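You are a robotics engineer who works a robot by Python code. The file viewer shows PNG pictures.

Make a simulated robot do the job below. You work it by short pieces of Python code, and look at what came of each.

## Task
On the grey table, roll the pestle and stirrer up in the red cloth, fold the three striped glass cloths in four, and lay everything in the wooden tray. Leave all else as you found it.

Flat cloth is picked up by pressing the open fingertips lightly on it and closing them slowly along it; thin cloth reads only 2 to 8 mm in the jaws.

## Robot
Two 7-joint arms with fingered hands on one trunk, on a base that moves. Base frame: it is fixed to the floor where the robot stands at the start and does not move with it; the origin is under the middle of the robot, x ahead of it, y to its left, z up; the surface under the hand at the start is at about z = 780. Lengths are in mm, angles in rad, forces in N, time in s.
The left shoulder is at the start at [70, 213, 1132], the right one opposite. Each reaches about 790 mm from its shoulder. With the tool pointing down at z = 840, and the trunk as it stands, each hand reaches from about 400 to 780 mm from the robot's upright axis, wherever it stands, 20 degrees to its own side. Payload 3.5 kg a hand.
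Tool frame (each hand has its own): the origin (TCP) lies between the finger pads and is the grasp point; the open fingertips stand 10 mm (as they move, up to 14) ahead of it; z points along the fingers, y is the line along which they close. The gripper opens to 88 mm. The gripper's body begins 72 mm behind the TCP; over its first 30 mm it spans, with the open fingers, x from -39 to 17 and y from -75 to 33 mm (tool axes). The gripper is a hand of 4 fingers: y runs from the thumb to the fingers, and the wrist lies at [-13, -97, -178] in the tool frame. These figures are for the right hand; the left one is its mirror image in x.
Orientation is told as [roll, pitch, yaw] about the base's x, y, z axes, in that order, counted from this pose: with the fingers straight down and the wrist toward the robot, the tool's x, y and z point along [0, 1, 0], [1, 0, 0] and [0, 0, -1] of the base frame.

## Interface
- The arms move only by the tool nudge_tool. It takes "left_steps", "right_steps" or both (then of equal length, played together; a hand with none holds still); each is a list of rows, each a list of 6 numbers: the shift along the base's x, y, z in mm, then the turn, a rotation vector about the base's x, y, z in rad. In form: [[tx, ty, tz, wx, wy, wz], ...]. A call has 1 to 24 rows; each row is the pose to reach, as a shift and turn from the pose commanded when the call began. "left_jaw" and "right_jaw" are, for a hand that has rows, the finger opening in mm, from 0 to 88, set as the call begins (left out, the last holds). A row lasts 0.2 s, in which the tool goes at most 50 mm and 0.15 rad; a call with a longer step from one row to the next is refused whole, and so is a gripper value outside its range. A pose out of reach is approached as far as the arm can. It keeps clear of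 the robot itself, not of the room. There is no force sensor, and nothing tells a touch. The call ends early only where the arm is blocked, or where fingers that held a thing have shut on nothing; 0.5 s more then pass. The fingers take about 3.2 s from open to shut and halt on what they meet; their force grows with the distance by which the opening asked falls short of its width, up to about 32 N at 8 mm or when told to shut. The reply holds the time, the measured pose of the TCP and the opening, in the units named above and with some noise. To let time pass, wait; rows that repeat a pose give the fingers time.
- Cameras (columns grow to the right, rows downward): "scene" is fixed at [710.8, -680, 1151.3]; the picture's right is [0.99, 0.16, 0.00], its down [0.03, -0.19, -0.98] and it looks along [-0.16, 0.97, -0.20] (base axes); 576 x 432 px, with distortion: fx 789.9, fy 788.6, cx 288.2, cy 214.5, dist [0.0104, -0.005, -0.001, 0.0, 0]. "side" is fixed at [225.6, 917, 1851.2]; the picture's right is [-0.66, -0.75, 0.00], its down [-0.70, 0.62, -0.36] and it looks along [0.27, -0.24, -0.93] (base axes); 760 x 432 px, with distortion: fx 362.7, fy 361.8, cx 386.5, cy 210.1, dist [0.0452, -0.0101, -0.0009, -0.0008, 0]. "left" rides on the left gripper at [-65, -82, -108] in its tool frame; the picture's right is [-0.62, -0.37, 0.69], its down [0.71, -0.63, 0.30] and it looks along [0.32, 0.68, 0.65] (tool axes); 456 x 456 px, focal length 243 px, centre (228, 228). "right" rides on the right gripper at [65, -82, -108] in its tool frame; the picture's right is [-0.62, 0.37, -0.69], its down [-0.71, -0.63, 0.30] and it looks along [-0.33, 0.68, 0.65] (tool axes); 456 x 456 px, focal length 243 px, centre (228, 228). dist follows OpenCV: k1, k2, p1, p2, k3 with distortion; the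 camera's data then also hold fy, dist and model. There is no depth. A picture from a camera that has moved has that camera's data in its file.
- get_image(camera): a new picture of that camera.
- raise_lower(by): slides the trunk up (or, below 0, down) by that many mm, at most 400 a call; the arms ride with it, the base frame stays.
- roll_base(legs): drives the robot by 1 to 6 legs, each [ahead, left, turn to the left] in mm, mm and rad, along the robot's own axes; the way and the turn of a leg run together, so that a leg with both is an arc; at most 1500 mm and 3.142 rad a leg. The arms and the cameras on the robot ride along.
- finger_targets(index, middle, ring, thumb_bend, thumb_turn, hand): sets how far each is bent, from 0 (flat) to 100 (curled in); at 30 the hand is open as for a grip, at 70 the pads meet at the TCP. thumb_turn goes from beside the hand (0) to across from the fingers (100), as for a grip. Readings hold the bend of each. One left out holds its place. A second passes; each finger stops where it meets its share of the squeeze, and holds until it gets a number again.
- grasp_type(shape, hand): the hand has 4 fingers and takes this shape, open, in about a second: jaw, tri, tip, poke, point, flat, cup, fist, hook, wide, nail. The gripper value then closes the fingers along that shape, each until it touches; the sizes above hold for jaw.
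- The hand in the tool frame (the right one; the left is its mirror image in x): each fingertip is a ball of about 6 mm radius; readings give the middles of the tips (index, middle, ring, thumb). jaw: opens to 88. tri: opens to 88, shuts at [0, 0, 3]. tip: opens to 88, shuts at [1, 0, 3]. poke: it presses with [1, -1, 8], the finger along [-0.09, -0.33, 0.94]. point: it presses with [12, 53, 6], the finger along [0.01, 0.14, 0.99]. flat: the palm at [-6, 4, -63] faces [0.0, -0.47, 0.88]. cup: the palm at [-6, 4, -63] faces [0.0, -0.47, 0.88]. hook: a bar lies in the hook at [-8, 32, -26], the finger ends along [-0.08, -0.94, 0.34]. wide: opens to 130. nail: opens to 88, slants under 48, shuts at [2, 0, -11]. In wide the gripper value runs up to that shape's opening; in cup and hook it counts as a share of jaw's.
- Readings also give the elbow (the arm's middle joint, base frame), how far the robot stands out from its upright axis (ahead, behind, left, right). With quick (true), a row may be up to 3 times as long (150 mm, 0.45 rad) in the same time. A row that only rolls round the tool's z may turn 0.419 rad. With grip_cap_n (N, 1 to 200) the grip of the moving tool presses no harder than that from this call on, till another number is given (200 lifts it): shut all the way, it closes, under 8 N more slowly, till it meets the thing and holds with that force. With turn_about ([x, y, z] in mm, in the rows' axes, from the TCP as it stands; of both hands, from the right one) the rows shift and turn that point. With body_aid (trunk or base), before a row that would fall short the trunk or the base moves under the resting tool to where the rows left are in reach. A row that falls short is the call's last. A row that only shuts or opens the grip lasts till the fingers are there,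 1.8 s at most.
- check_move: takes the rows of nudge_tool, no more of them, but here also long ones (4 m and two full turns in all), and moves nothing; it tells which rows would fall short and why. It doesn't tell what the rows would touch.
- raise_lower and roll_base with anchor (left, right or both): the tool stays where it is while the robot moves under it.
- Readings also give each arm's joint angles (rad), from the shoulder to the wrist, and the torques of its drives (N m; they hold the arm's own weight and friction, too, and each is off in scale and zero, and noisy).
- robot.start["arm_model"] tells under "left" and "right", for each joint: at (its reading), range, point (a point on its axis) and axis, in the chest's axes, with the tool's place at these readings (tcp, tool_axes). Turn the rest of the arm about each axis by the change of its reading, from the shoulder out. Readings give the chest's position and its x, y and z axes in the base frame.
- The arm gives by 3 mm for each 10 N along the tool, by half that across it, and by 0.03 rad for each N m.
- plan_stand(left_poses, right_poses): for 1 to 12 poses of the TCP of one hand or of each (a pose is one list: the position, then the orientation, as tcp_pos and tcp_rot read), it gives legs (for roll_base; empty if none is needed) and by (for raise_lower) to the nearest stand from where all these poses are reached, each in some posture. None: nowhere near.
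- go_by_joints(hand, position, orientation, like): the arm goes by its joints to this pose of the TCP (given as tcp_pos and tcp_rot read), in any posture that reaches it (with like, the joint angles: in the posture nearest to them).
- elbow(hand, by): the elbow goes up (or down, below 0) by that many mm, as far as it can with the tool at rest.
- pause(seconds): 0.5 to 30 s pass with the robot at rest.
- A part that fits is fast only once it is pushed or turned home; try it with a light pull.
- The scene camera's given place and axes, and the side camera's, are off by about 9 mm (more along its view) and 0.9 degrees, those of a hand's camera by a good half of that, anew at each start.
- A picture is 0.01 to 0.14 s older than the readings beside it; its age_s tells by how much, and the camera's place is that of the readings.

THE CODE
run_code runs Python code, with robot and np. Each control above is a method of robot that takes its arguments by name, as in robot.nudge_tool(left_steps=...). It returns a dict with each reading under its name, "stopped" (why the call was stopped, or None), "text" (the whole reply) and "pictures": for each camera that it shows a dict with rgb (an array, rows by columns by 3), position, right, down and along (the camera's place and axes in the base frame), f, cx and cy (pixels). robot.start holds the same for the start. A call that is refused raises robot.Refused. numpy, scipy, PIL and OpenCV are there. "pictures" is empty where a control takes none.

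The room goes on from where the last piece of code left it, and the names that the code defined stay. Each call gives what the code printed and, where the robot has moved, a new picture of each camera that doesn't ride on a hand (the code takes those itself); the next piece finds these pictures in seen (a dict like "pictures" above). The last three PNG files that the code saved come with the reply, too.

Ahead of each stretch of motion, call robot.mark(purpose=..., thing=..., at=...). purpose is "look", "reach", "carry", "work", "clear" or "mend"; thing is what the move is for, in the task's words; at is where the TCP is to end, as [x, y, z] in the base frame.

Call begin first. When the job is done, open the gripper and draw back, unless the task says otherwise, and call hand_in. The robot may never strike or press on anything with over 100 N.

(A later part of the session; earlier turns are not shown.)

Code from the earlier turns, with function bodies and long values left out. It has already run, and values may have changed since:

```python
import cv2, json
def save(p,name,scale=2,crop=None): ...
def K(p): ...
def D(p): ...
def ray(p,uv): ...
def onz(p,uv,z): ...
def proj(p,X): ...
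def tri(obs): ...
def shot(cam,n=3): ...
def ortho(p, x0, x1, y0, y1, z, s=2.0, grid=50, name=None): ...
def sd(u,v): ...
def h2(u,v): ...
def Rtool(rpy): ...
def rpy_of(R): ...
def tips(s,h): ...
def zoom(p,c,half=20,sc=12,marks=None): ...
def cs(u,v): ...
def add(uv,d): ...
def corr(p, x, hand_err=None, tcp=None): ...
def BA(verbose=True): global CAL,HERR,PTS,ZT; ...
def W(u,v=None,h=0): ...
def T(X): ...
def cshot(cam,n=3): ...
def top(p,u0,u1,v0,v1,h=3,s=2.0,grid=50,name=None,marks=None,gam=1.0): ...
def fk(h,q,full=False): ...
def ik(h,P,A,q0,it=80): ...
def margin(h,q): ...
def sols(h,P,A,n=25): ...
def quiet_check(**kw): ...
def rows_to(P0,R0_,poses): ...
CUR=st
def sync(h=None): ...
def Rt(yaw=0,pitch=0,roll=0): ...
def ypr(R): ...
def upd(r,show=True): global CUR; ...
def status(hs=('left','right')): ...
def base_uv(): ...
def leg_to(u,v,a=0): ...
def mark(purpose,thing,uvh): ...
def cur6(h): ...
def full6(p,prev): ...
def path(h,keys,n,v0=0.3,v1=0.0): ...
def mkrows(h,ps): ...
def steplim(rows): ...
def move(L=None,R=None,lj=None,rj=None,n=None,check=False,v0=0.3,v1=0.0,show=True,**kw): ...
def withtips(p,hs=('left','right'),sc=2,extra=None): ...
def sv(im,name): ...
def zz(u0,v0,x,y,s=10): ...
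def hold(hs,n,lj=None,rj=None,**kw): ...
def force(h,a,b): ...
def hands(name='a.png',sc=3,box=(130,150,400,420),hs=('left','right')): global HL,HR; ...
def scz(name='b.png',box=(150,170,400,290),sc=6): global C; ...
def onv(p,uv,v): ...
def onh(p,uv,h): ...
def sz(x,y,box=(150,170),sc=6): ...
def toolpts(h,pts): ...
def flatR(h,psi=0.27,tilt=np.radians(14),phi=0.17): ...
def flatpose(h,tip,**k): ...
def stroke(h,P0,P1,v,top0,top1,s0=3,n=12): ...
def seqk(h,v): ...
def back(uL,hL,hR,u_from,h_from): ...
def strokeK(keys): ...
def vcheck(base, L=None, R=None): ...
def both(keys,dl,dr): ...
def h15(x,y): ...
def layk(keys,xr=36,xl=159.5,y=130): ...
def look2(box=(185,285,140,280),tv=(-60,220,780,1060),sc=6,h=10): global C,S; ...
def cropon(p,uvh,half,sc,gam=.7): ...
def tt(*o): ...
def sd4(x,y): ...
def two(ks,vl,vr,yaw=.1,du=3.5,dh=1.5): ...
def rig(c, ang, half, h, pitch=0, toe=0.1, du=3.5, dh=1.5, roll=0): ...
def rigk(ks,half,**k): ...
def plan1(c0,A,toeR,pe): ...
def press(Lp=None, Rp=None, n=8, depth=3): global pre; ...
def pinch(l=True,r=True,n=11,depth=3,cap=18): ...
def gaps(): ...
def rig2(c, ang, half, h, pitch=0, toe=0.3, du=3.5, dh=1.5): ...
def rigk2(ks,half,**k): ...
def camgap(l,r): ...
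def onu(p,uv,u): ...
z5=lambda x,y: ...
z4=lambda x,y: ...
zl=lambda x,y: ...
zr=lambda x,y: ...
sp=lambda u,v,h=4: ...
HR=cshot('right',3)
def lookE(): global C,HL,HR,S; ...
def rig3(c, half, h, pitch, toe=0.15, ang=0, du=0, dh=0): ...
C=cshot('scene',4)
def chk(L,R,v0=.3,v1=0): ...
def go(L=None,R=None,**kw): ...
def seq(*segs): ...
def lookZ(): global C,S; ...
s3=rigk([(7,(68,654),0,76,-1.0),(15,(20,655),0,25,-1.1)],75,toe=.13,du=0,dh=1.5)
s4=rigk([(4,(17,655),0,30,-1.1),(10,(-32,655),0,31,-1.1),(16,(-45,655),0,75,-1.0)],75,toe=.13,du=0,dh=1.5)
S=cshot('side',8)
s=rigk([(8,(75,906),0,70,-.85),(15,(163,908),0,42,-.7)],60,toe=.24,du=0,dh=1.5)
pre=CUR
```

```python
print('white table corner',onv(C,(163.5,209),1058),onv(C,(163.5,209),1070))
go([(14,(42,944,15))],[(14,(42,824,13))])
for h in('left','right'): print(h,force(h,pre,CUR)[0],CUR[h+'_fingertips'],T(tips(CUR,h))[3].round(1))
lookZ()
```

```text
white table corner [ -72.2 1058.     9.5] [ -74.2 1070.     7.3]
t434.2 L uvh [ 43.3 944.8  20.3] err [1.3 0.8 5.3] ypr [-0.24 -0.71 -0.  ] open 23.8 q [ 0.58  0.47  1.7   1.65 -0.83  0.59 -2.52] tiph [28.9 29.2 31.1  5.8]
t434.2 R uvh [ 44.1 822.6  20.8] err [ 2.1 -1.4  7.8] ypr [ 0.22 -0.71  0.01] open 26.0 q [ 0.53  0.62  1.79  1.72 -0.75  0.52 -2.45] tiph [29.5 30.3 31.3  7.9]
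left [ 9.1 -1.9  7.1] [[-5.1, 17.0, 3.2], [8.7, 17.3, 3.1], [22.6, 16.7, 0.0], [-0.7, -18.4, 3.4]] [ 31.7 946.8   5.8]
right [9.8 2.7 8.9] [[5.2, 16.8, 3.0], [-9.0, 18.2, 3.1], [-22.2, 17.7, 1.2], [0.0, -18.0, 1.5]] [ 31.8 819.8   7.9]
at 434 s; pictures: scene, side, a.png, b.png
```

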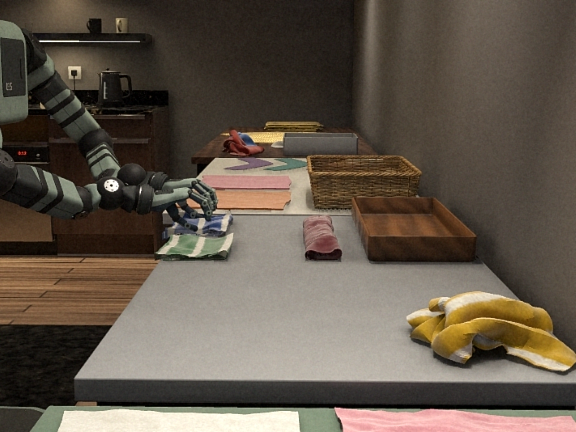

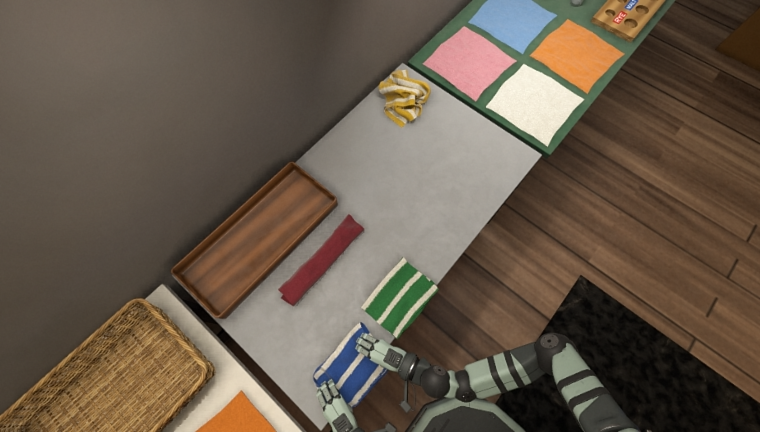

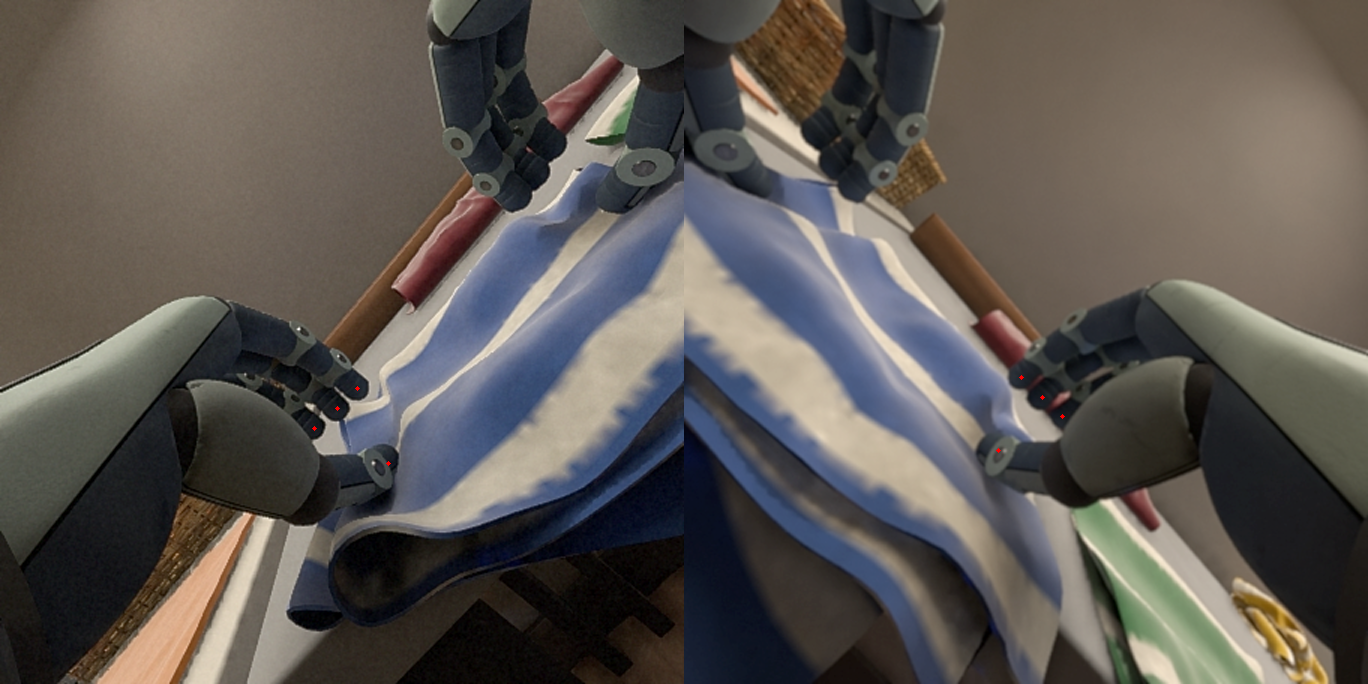

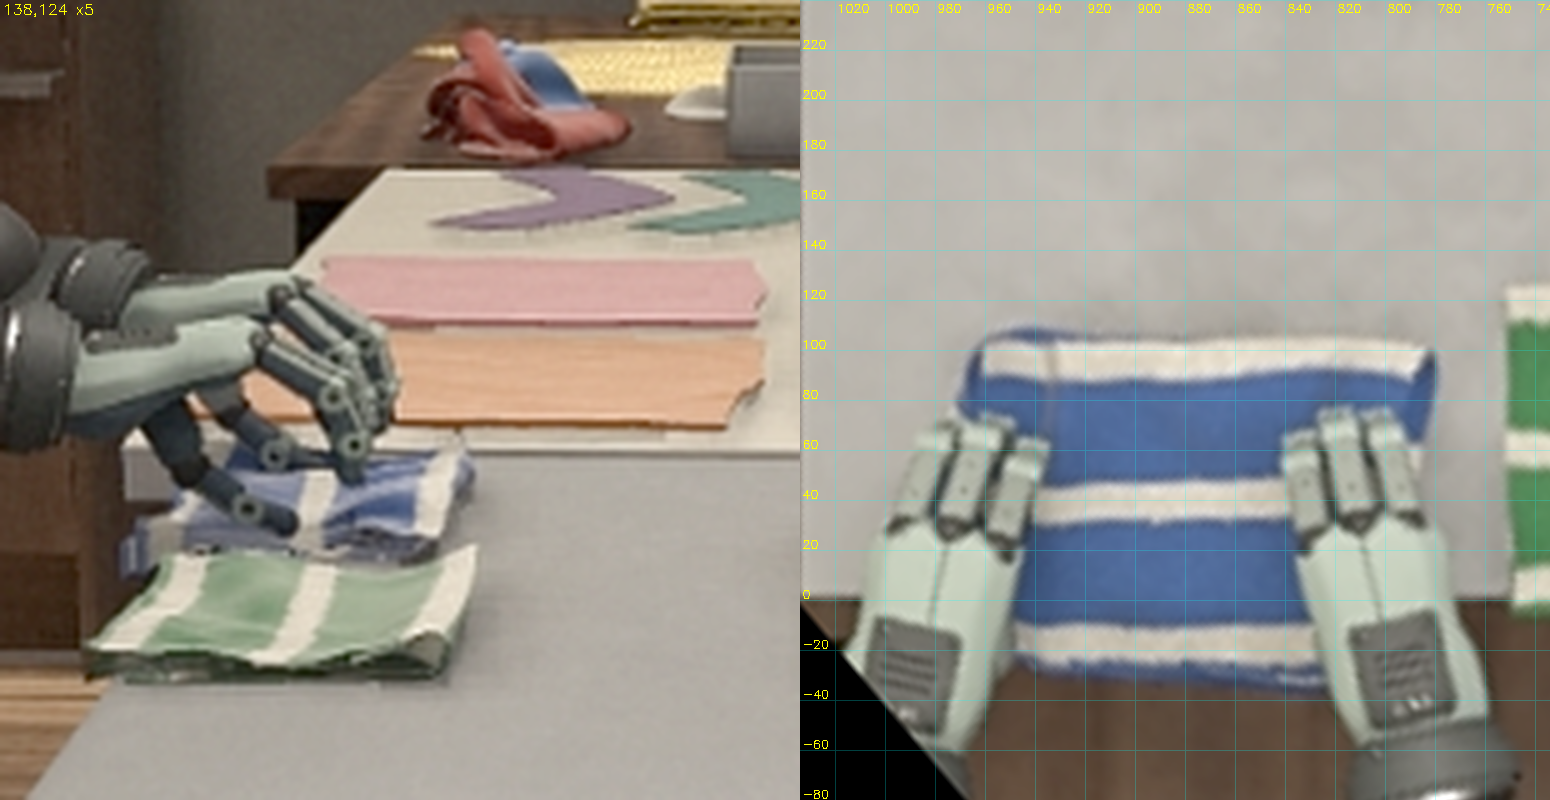

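```python
mark('mend','blue striped glass cloth',(-20,815,0))
go([(3,(43,944.5,17.5)),(18,())],[(4,(38,822,48)),(11,(-55,812,48,.15,-1.05,0)),(18,(-85,800,2,.1,-1.25,0))],rj=46)
lookE()
```

```text
t439.1 L uvh [ 43.1 944.1  20.2] err [ 0.1 -0.4  2.7] ypr [-0.23 -0.7  -0.01] open 24.4 q [ 0.58  0.47  1.7   1.66 -0.82  0.6  -2.5 ] tiph [28.7 28.9 30.8  6.8]
t439.1 R uvh [-84.7 797.7   2.6] err [ 0.3 -2.3  0.6] ypr [ 0.1  -1.25  0.  ] open 45.9 q [ 0.01  0.4   1.9   1.44 -1.34 -0.38 -2.57] tiph [ 29.4  29.5  30.3 -26.6]
at 439 s; pictures: scene, side, a.png, b.png
```

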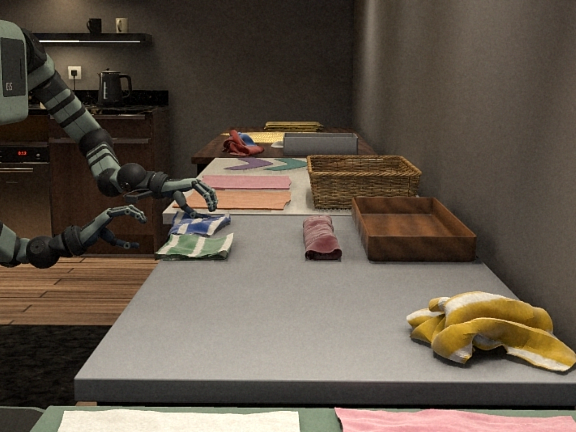

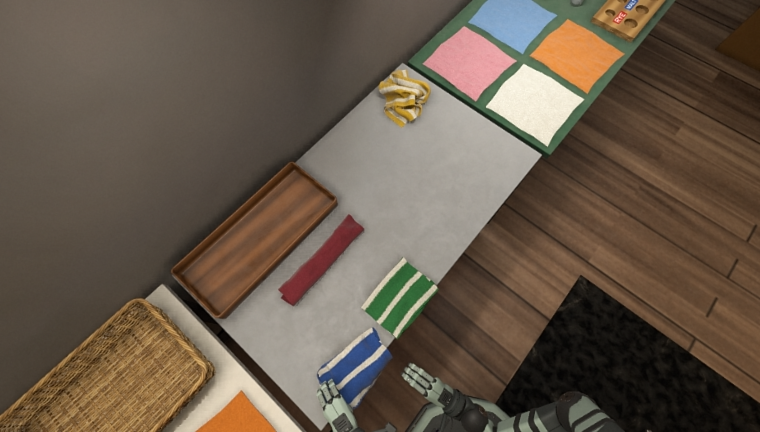

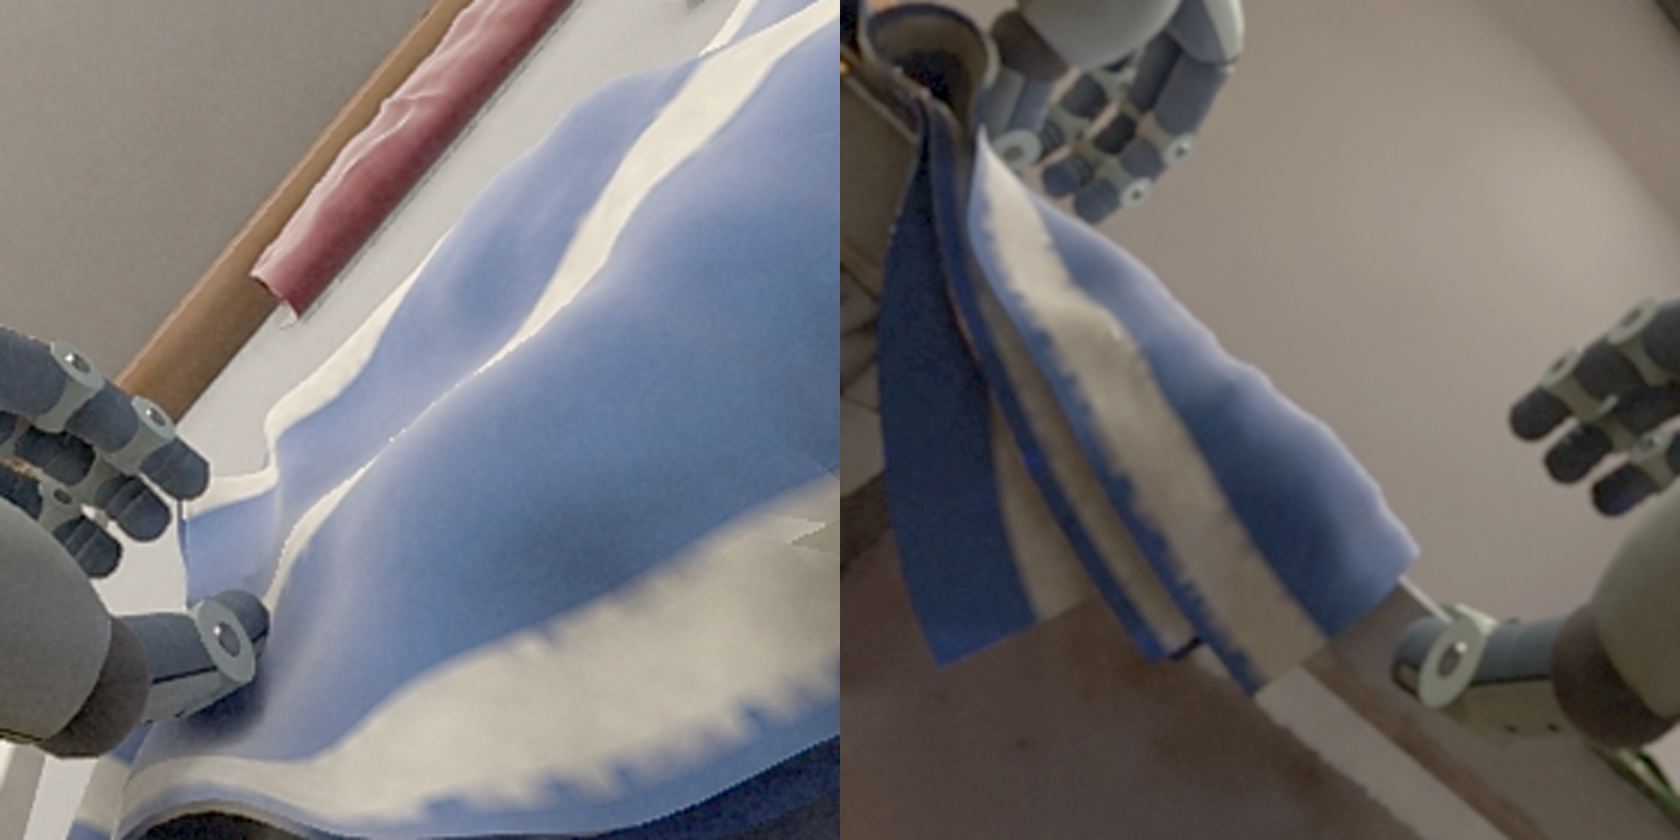

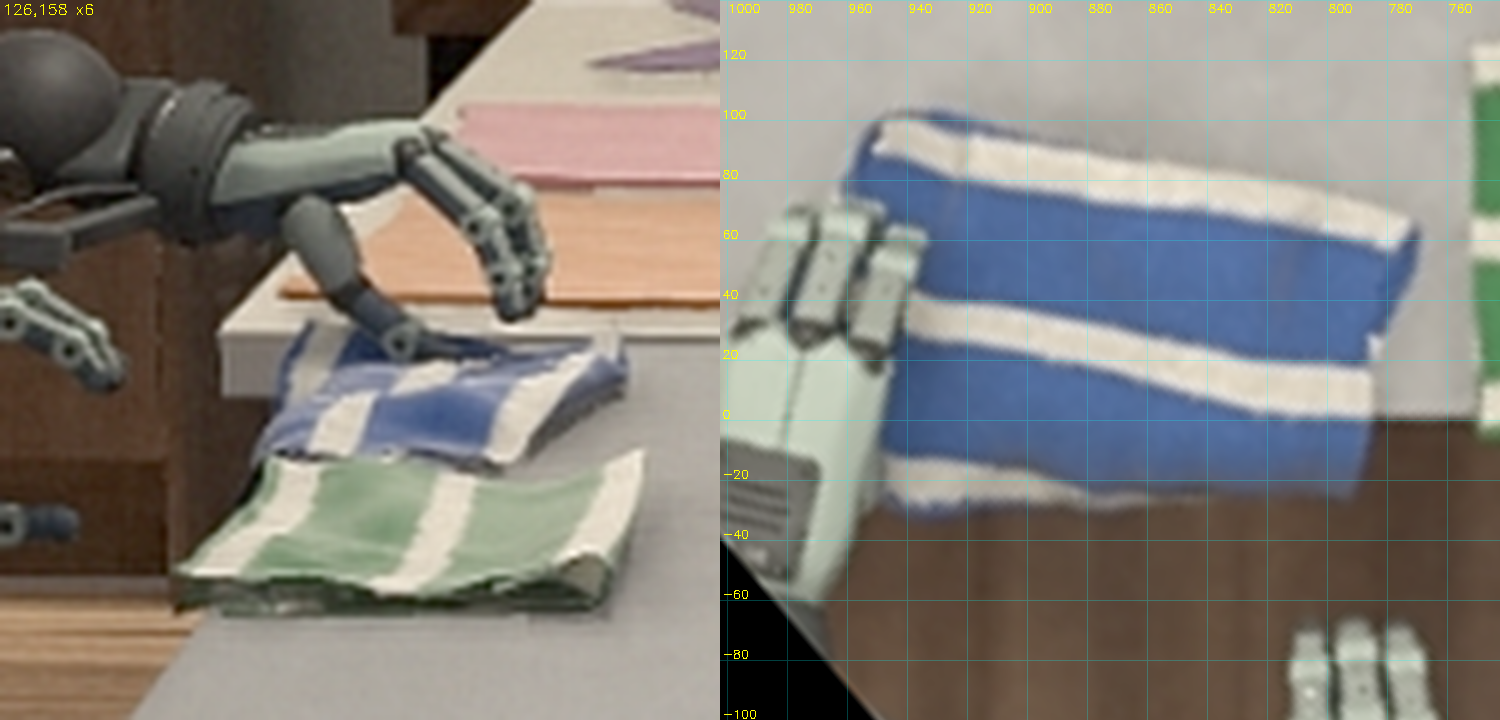

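```python
zr3=lambda x,y:((x-840+.5)/3-.5,100+(y+.5)/3-.5)
for nm,xy in(('L1',(1255,697)),('L2',(1150,660)),('L4?',(1175,658)),('L3',(940,665)),('L2mid',(1035,470)),('L3mid',(885,470)),('L1mid',(1110,470)),('L1 sideedge',(1400,577)),('L3 side',(1095,592)),('tabletop',(1430,603))):
    print(nm,[onu(HR,zr3(*xy),u) for u in(-35,-25,-15,0)])
HR=cshot('right',8); HL=cshot('left',4)
sv(cv2.resize((255*(HR['rgb'][200:400,0:240]/255.)**0.45).astype(np.uint8),None,fx=5,fy=5,interpolation=cv2.INTER_CUBIC),'a.png')
sv(cv2.resize((255*(HL['rgb']/255.)**0.5).astype(np.uint8),None,fx=2,fy=2,interpolation=cv2.INTER_CUBIC),'b.png')
```

```text
L1 [array([-35. , 803.4, -51.7]), array([-25. , 800.8, -52.3]), array([-15. , 798.3, -52.8]), array([  0. , 794.5, -53.7])]
L2 [array([-35. , 826.6, -58.4]), array([-25. , 825.3, -59.4]), array([-15. , 824. , -60.3]), array([  0. , 822.1, -61.7])]
L4? [array([-35. , 822.9, -55.3]), array([-25. , 821.4, -56.1]), array([-15. , 819.9, -56.8]), array([  0. , 817.7, -57.9])]
L3 [array([-35. , 855.7, -80.2]), array([-25. , 856. , -82.3]), array([-15. , 856.3, -84.4]), array([  0. , 856.8, -87.6])]
L2mid [array([-35. , 871.3, -44. ]), array([-25. , 872.5, -44.1]), array([-15. , 873.6, -44.2]), array([  0. , 875.4, -44.4])]
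L3mid [array([-35. , 889.4, -60.2]), array([-25. , 891.5, -61.2]), array([-15. , 893.7, -62.3]), array([  0. , 896.9, -63.8])]
L1mid [array([-35. , 861.2, -34.8]), array([-25. , 861.8, -34.4]), array([-15. , 862.4, -34.1]), array([  0. , 863.2, -33.5])]
L1 sideedge [array([-35. , 794.1, -10.9]), array([-25. , 791. ,  -9.2]), array([-15. , 787.9,  -7.6]), array([  0. , 783.4,  -5.1])]
L3 side [array([-35. , 844.9, -54.7]), array([-25. , 844.6, -55.5]), array([-15. , 844.3, -56.2]), array([  0. , 843.9, -57.3])]
tabletop [array([-35. , 783.4, -10.8]), array([-25. , 779.7,  -9.1]), array([-15. , 776.1,  -7.4]), array([  0. , 770.6,  -4.9])]
at 439 s; pictures: a.png, b.png
```

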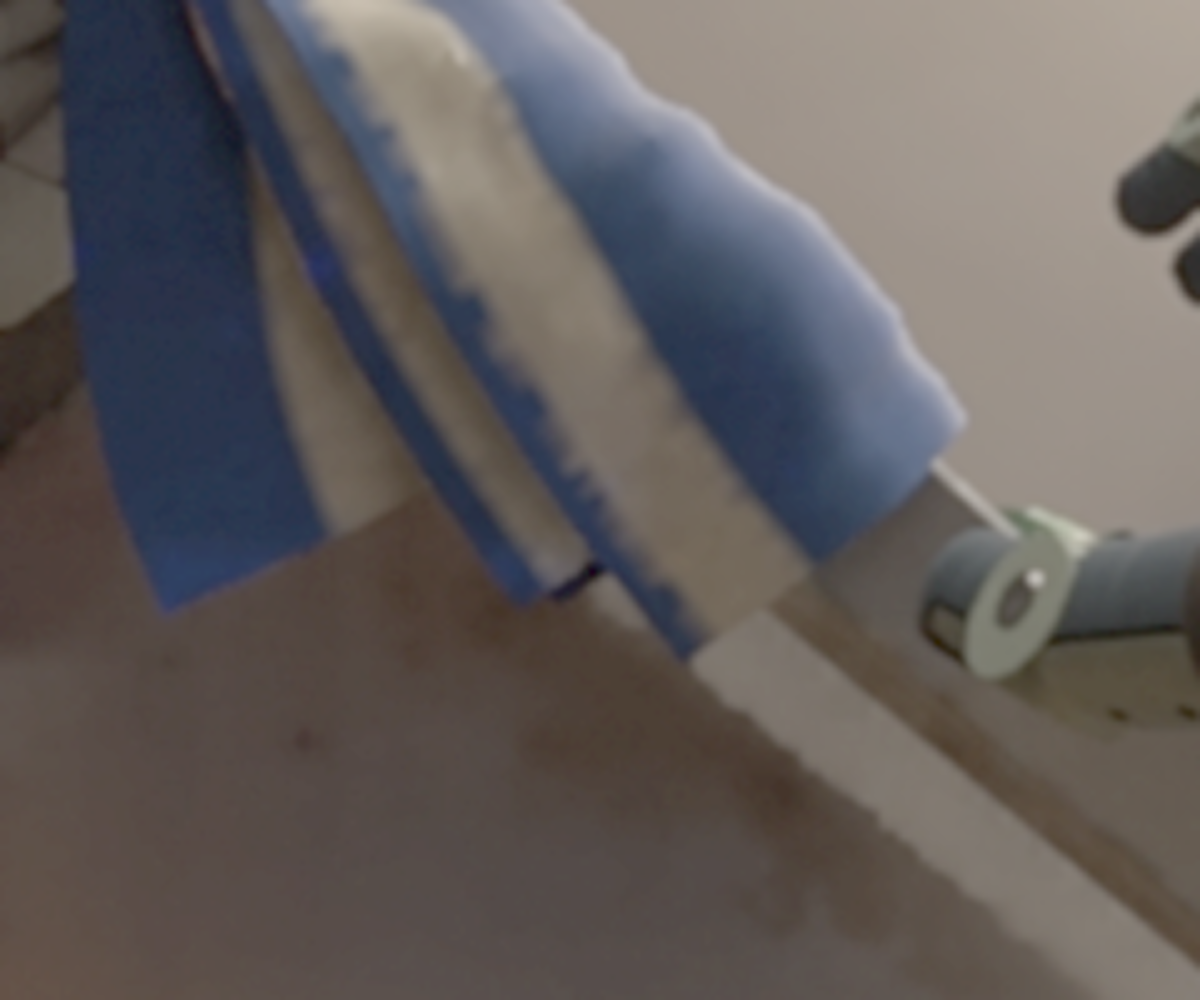

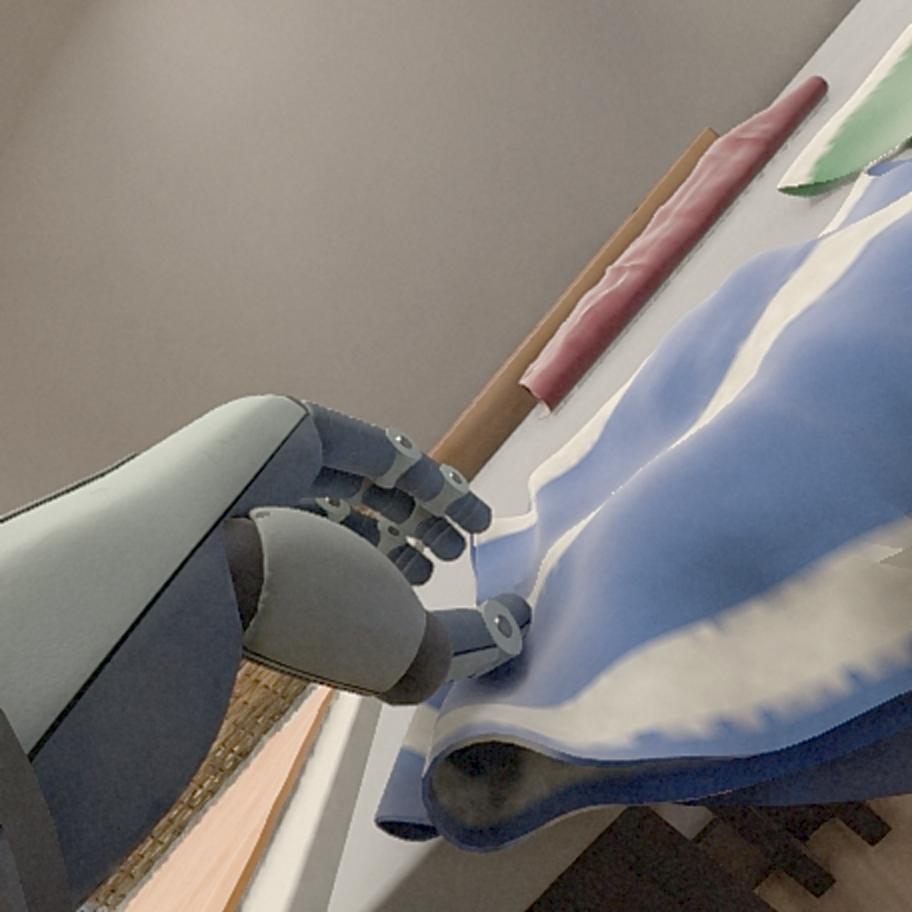

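```python
Rk=[(6,(-50,856,-19,.25,-1.4,0)),(10,(-4,864,-19)),(13,(-11,863,-4)),(16,(-22,861,13)),(19,(-30,856,31)),(24,(-35,838,35))]
go(None,Rk,rj=64); print(T(tips(CUR,'right')).round(1)); lookE()
```

```text
t444.4 R uvh [-34.6 836.2  35.3] err [ 0.4 -1.8  0.3] ypr [ 0.23 -1.41  0.01] open 61.9 q [ 0.18  0.33  1.89  1.28 -1.27 -0.49 -2.46] tiph [71.7 71.6 73.  -2.9]
[[-27.3 842.9  71.7]
 [-22.9 829.9  71.6]
 [-23.4 815.2  73. ]
 [-38.9 836.   -2.9]]
at 444 s; pictures: scene, side, a.png, b.png
```

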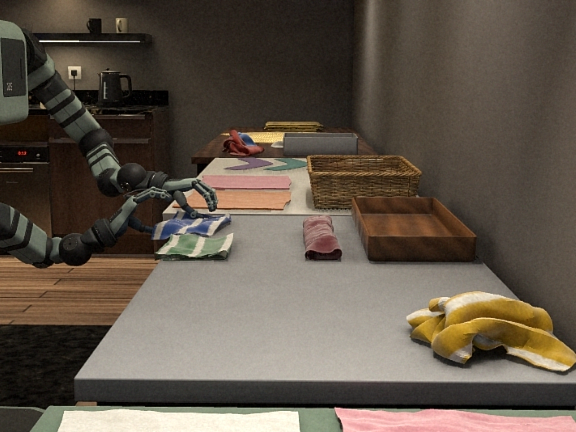

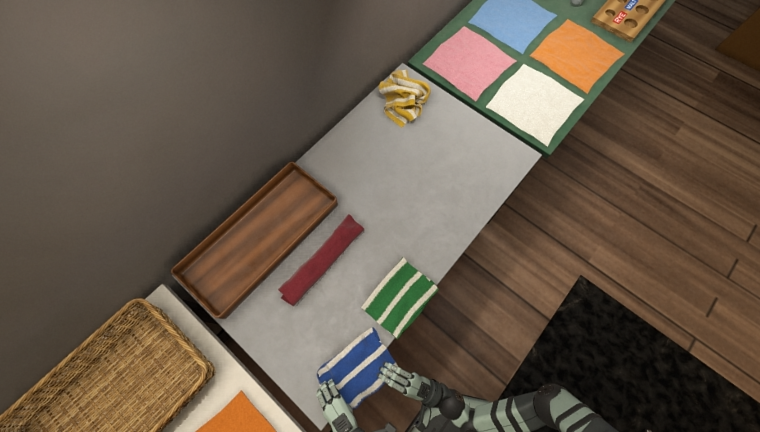

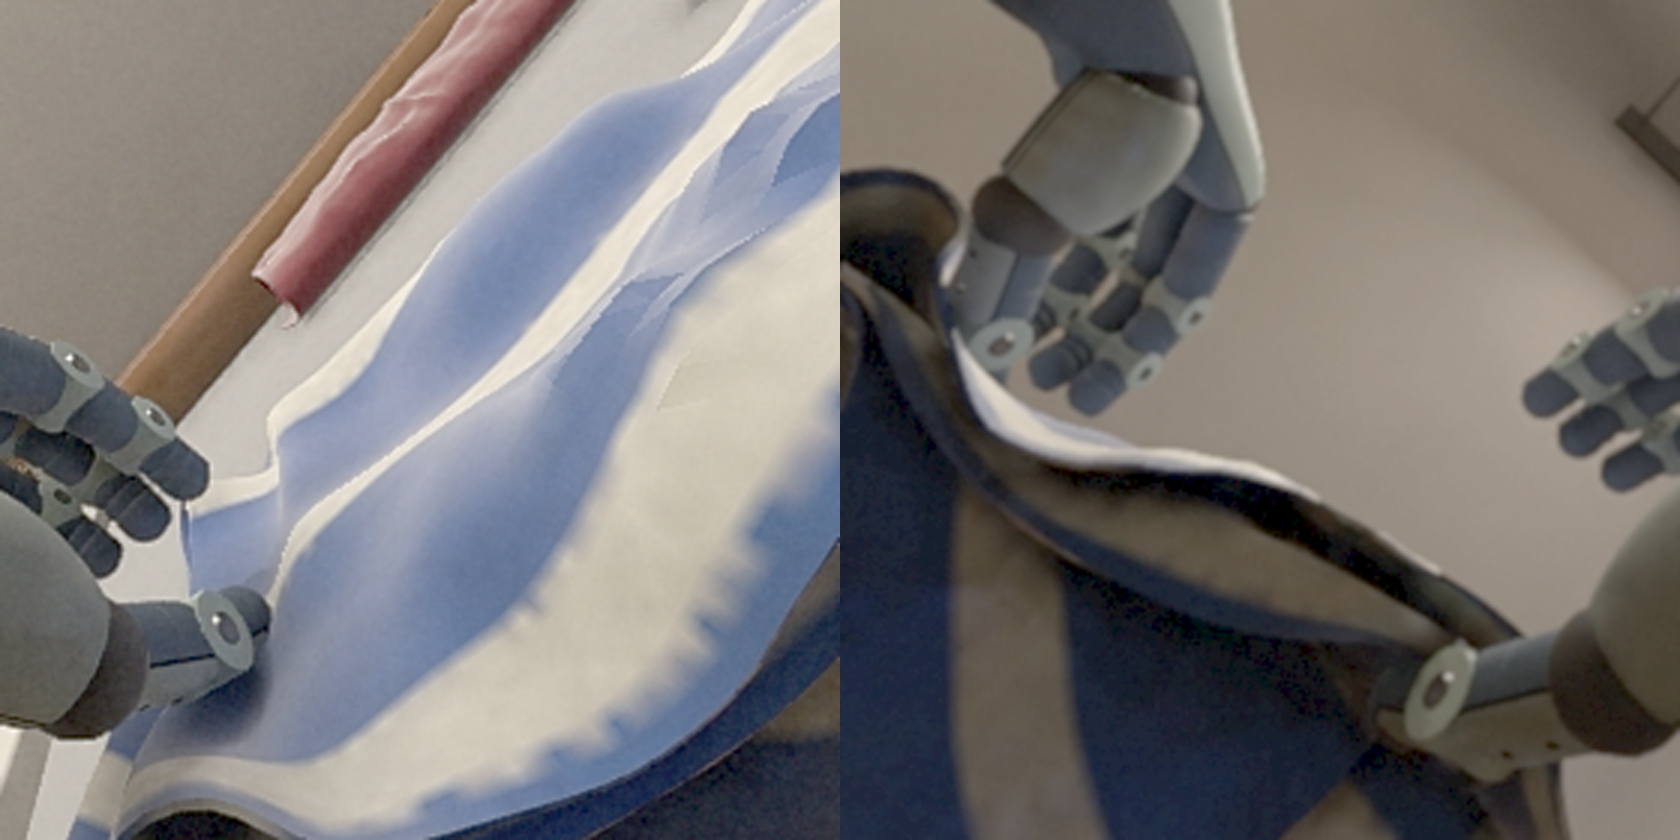

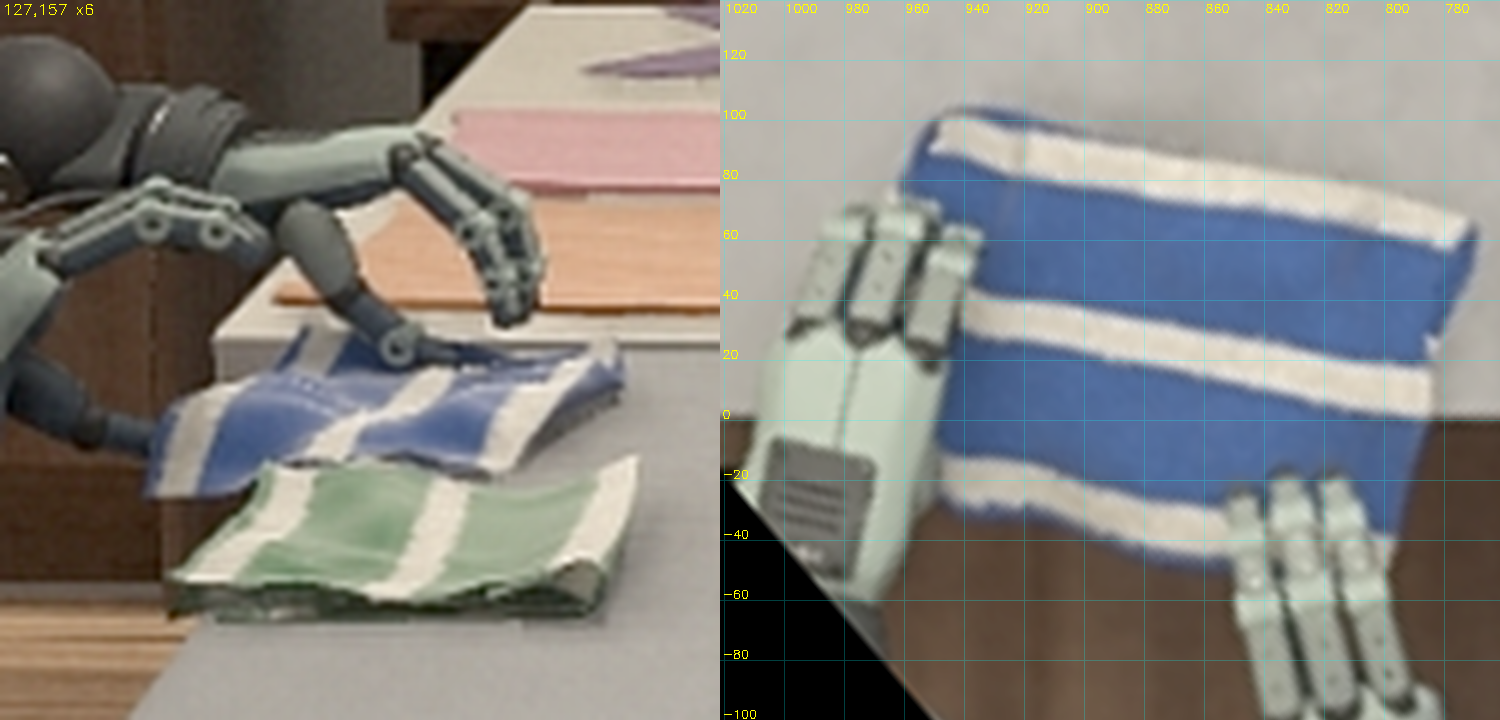

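```python
HR=cshot('right',12); HL=cshot('left',4)
sv(cv2.resize((255*(HR['rgb'][220:456,40:290]/255.)**0.4).astype(np.uint8),None,fx=5,fy=5,interpolation=cv2.INTER_CUBIC),'a.png')
sv(cv2.resize((255*(HL['rgb']/255.)**0.5).astype(np.uint8),None,fx=2,fy=2,interpolation=cv2.INTER_CUBIC),'b.png')
```

```text
at 444 s; pictures: a.png, b.png
```

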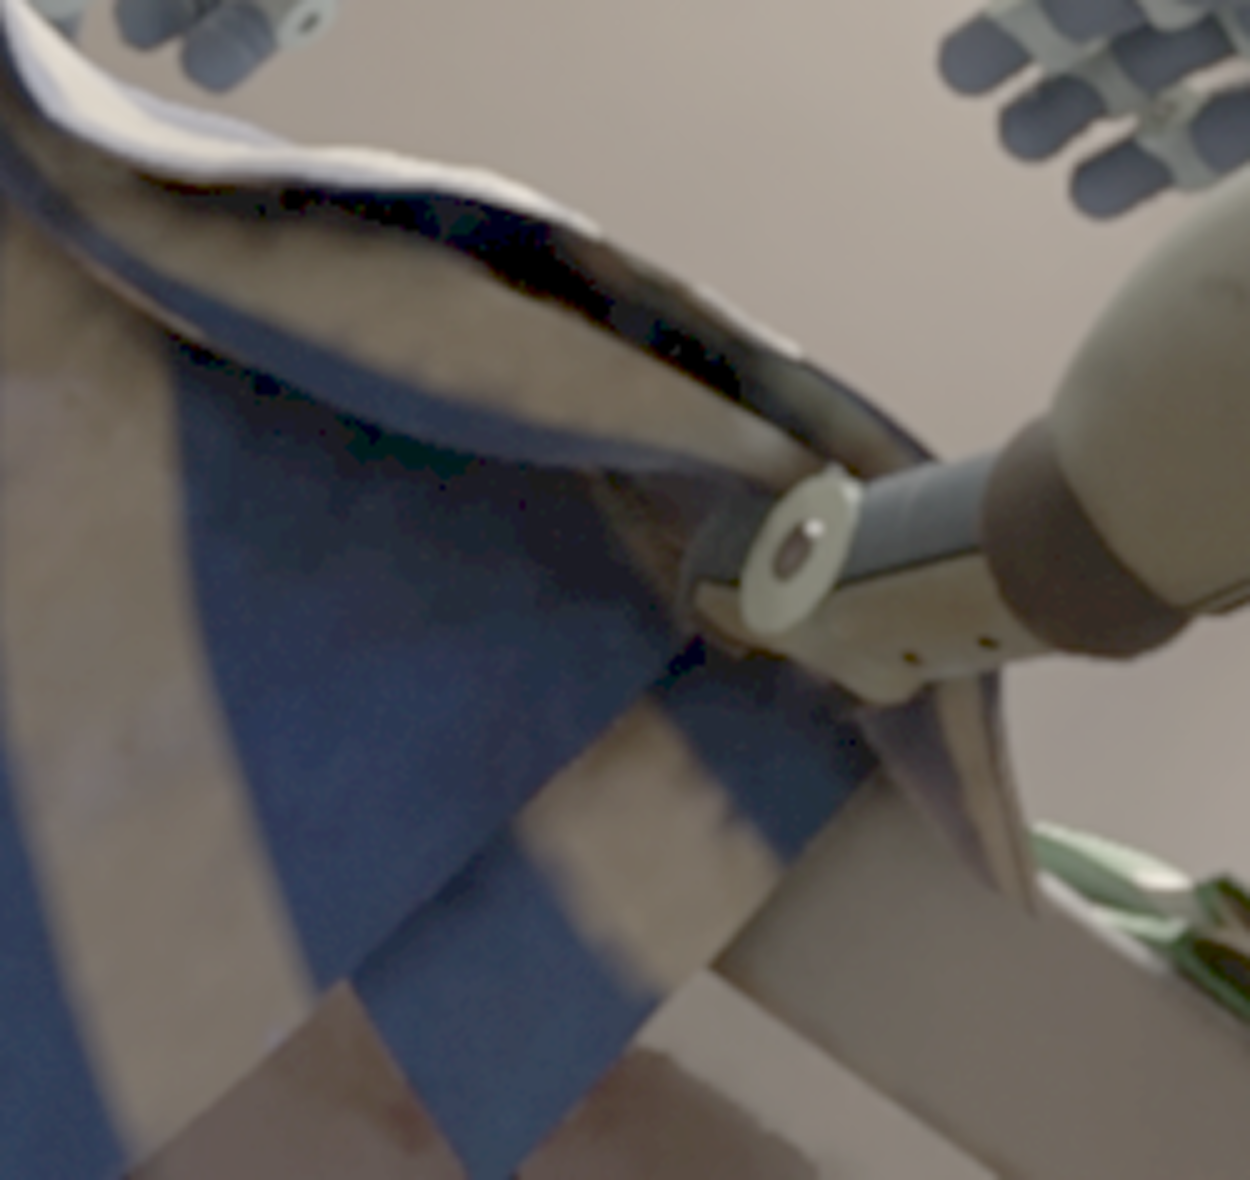

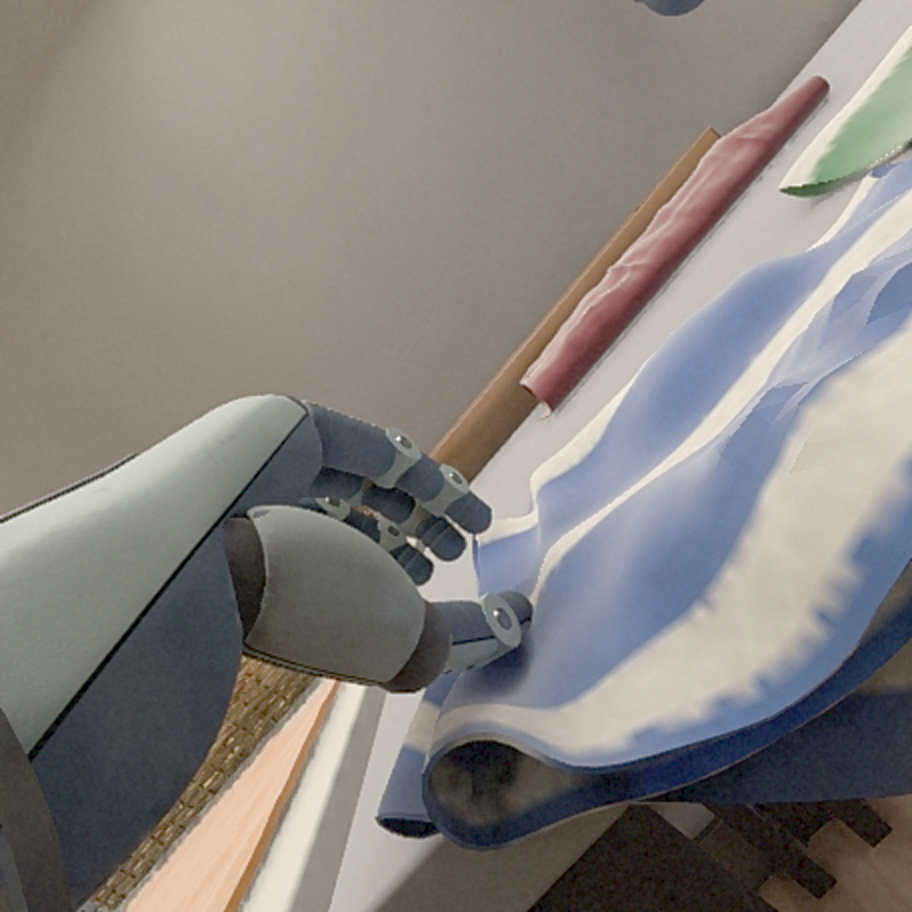

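```python
go(None,[(11,(-36,837,9,.2,-1.3,0)),(14,())],rj=0,grip_cap_n=15,v0=1); gaps()
HR=cshot('right',6); C=cshot('scene',6); S=cshot('side',4)
sv(cv2.resize((255*(HR['rgb'][200:436,40:290]/255.)**0.4).astype(np.uint8),None,fx=4,fy=4,interpolation=cv2.INTER_CUBIC),'a.png')
sv(np.hstack([cropon(C,(-20,830,0),40,9),top(S,-100,140,750,1010,4,3,grid=20,gam=.7)]),'b.png')
```

```text
t447.7 R uvh [-35.4 834.9   9.1] err [ 0.6 -2.1  0.1] ypr [ 0.17 -1.3   0.03] open 0.0 q [ 0.14  0.31  1.92  1.28 -1.23 -0.42 -2.5 ] tiph [10.8  8.8  8.1 -1.2]
left [[-5.1, 17.0, 3.2], [8.7, 17.3, 3.1], [22.6, 16.7, 0.0], [-0.2, -17.5, 2.2]] gap [34.9 35.9]
right [[2.0, 3.0, 4.4], [-6.8, 0.9, 4.1], [-23.2, -0.8, 0.2], [-0.3, -9.7, 3.7]] gap [12.9 12.4]
at 448 s; pictures: scene, side, a.png, b.png
```

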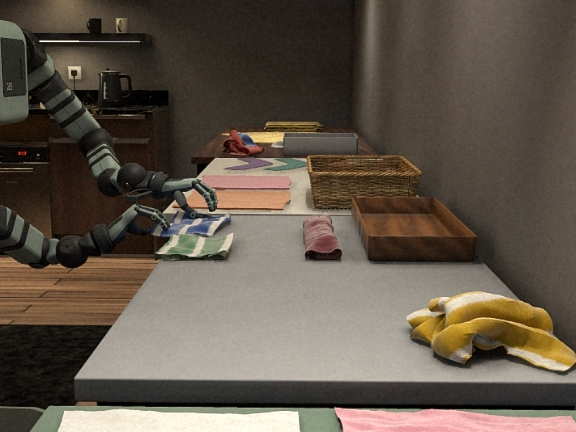

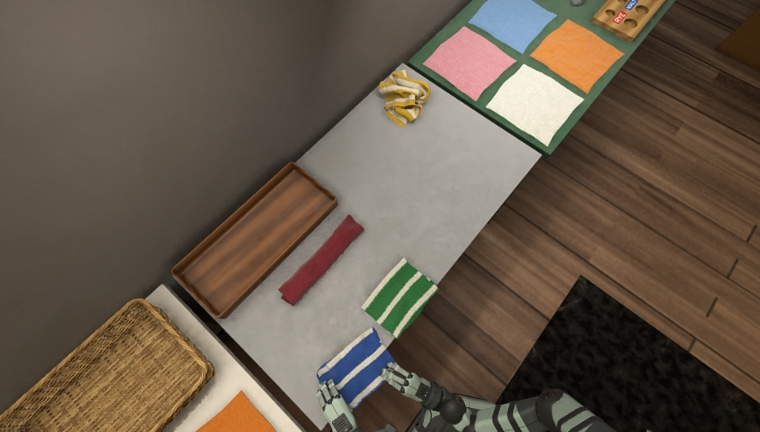

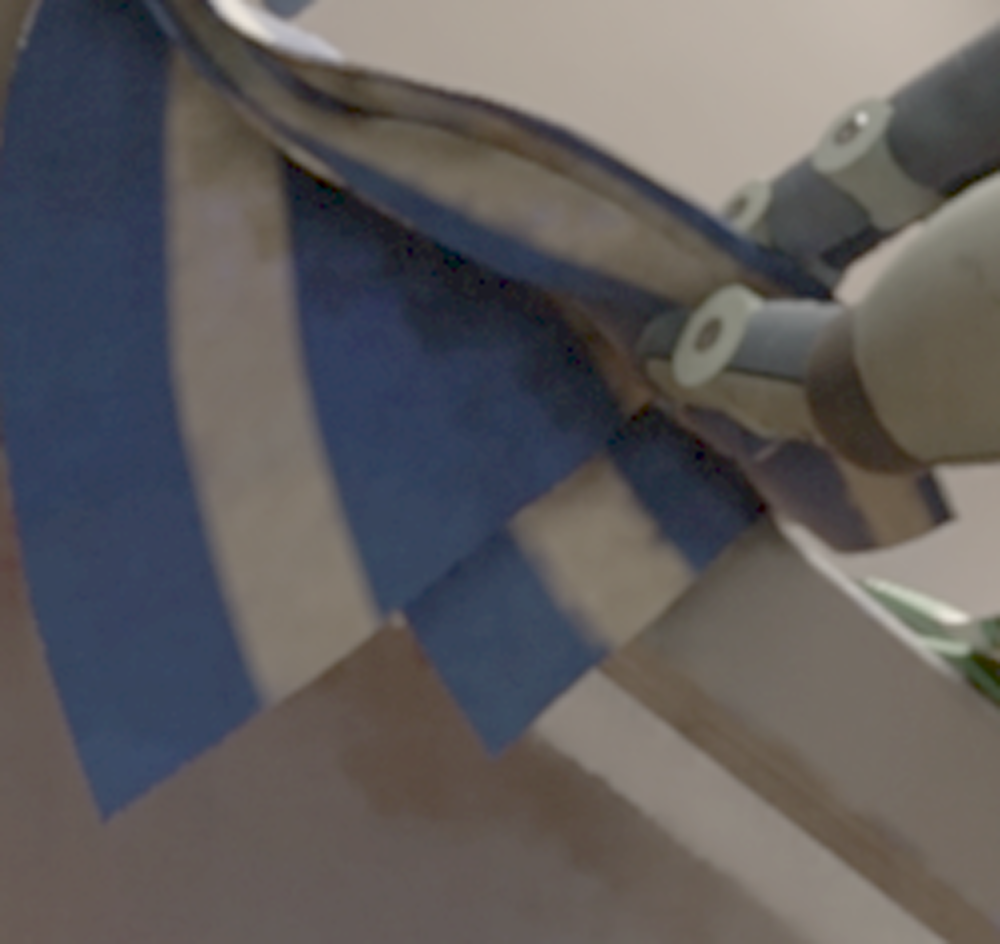

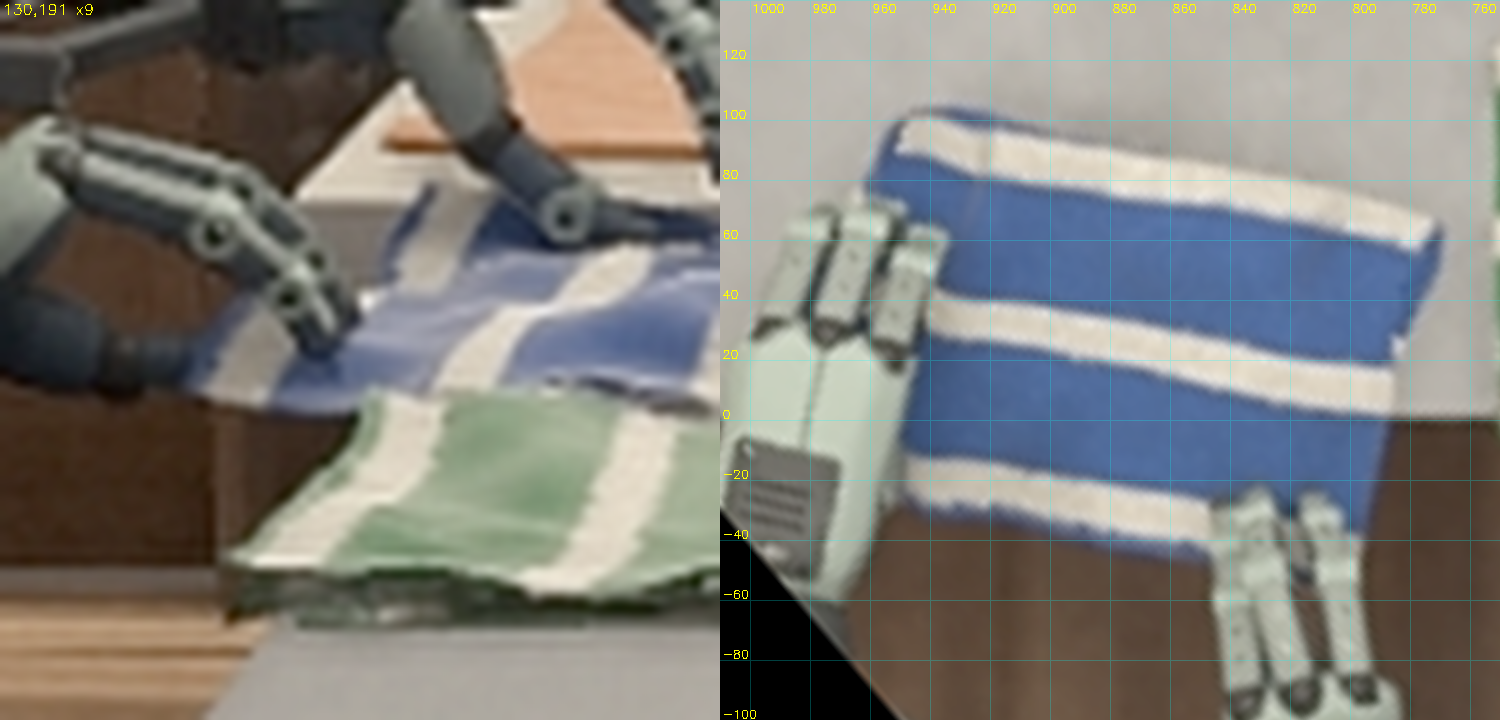

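```python
mark('mend','blue striped glass cloth',(-15,945,5))
go([(4,(40,946,50)),(11,(-55,955,48,-.3,-1.05,0)),(18,(-82,965,0,-.35,-1.35,0))],[(6,(-27,836,30,.22,-1.2,0)),(18,())],lj=56); gaps()
lookE()
```

```text
t452.7 L uvh [-80.6 965.6   0.7] err [1.4 0.6 0.7] ypr [-0.33 -1.35 -0.01] open 55.4 q [ 0.13  0.34  1.78  1.24 -1.32 -0.52 -2.4 ] tiph [ 32.7  32.3  34.3 -33.2]
t452.7 R uvh [-25.9 833.5  30.3] err [ 1.1 -2.5  0.3] ypr [ 0.2  -1.2   0.02] open 0.0 q [ 0.18  0.44  1.87  1.53 -1.15 -0.21 -2.62] tiph [31.3 30.5 29.3 20.1]
left [[-5.2, 33.4, 2.7], [9.0, 33.1, 3.0], [22.8, 34.5, -0.2], [0.0, -34.4, 1.7]] gap [68.  68.1]
right [[5.1, 2.5, 3.9], [-6.1, 2.2, 5.1], [-23.2, -0.8, 0.2], [0.7, -9.5, 3.7]] gap [12.8 13.6]
at 453 s; pictures: scene, side, a.png, b.png
```

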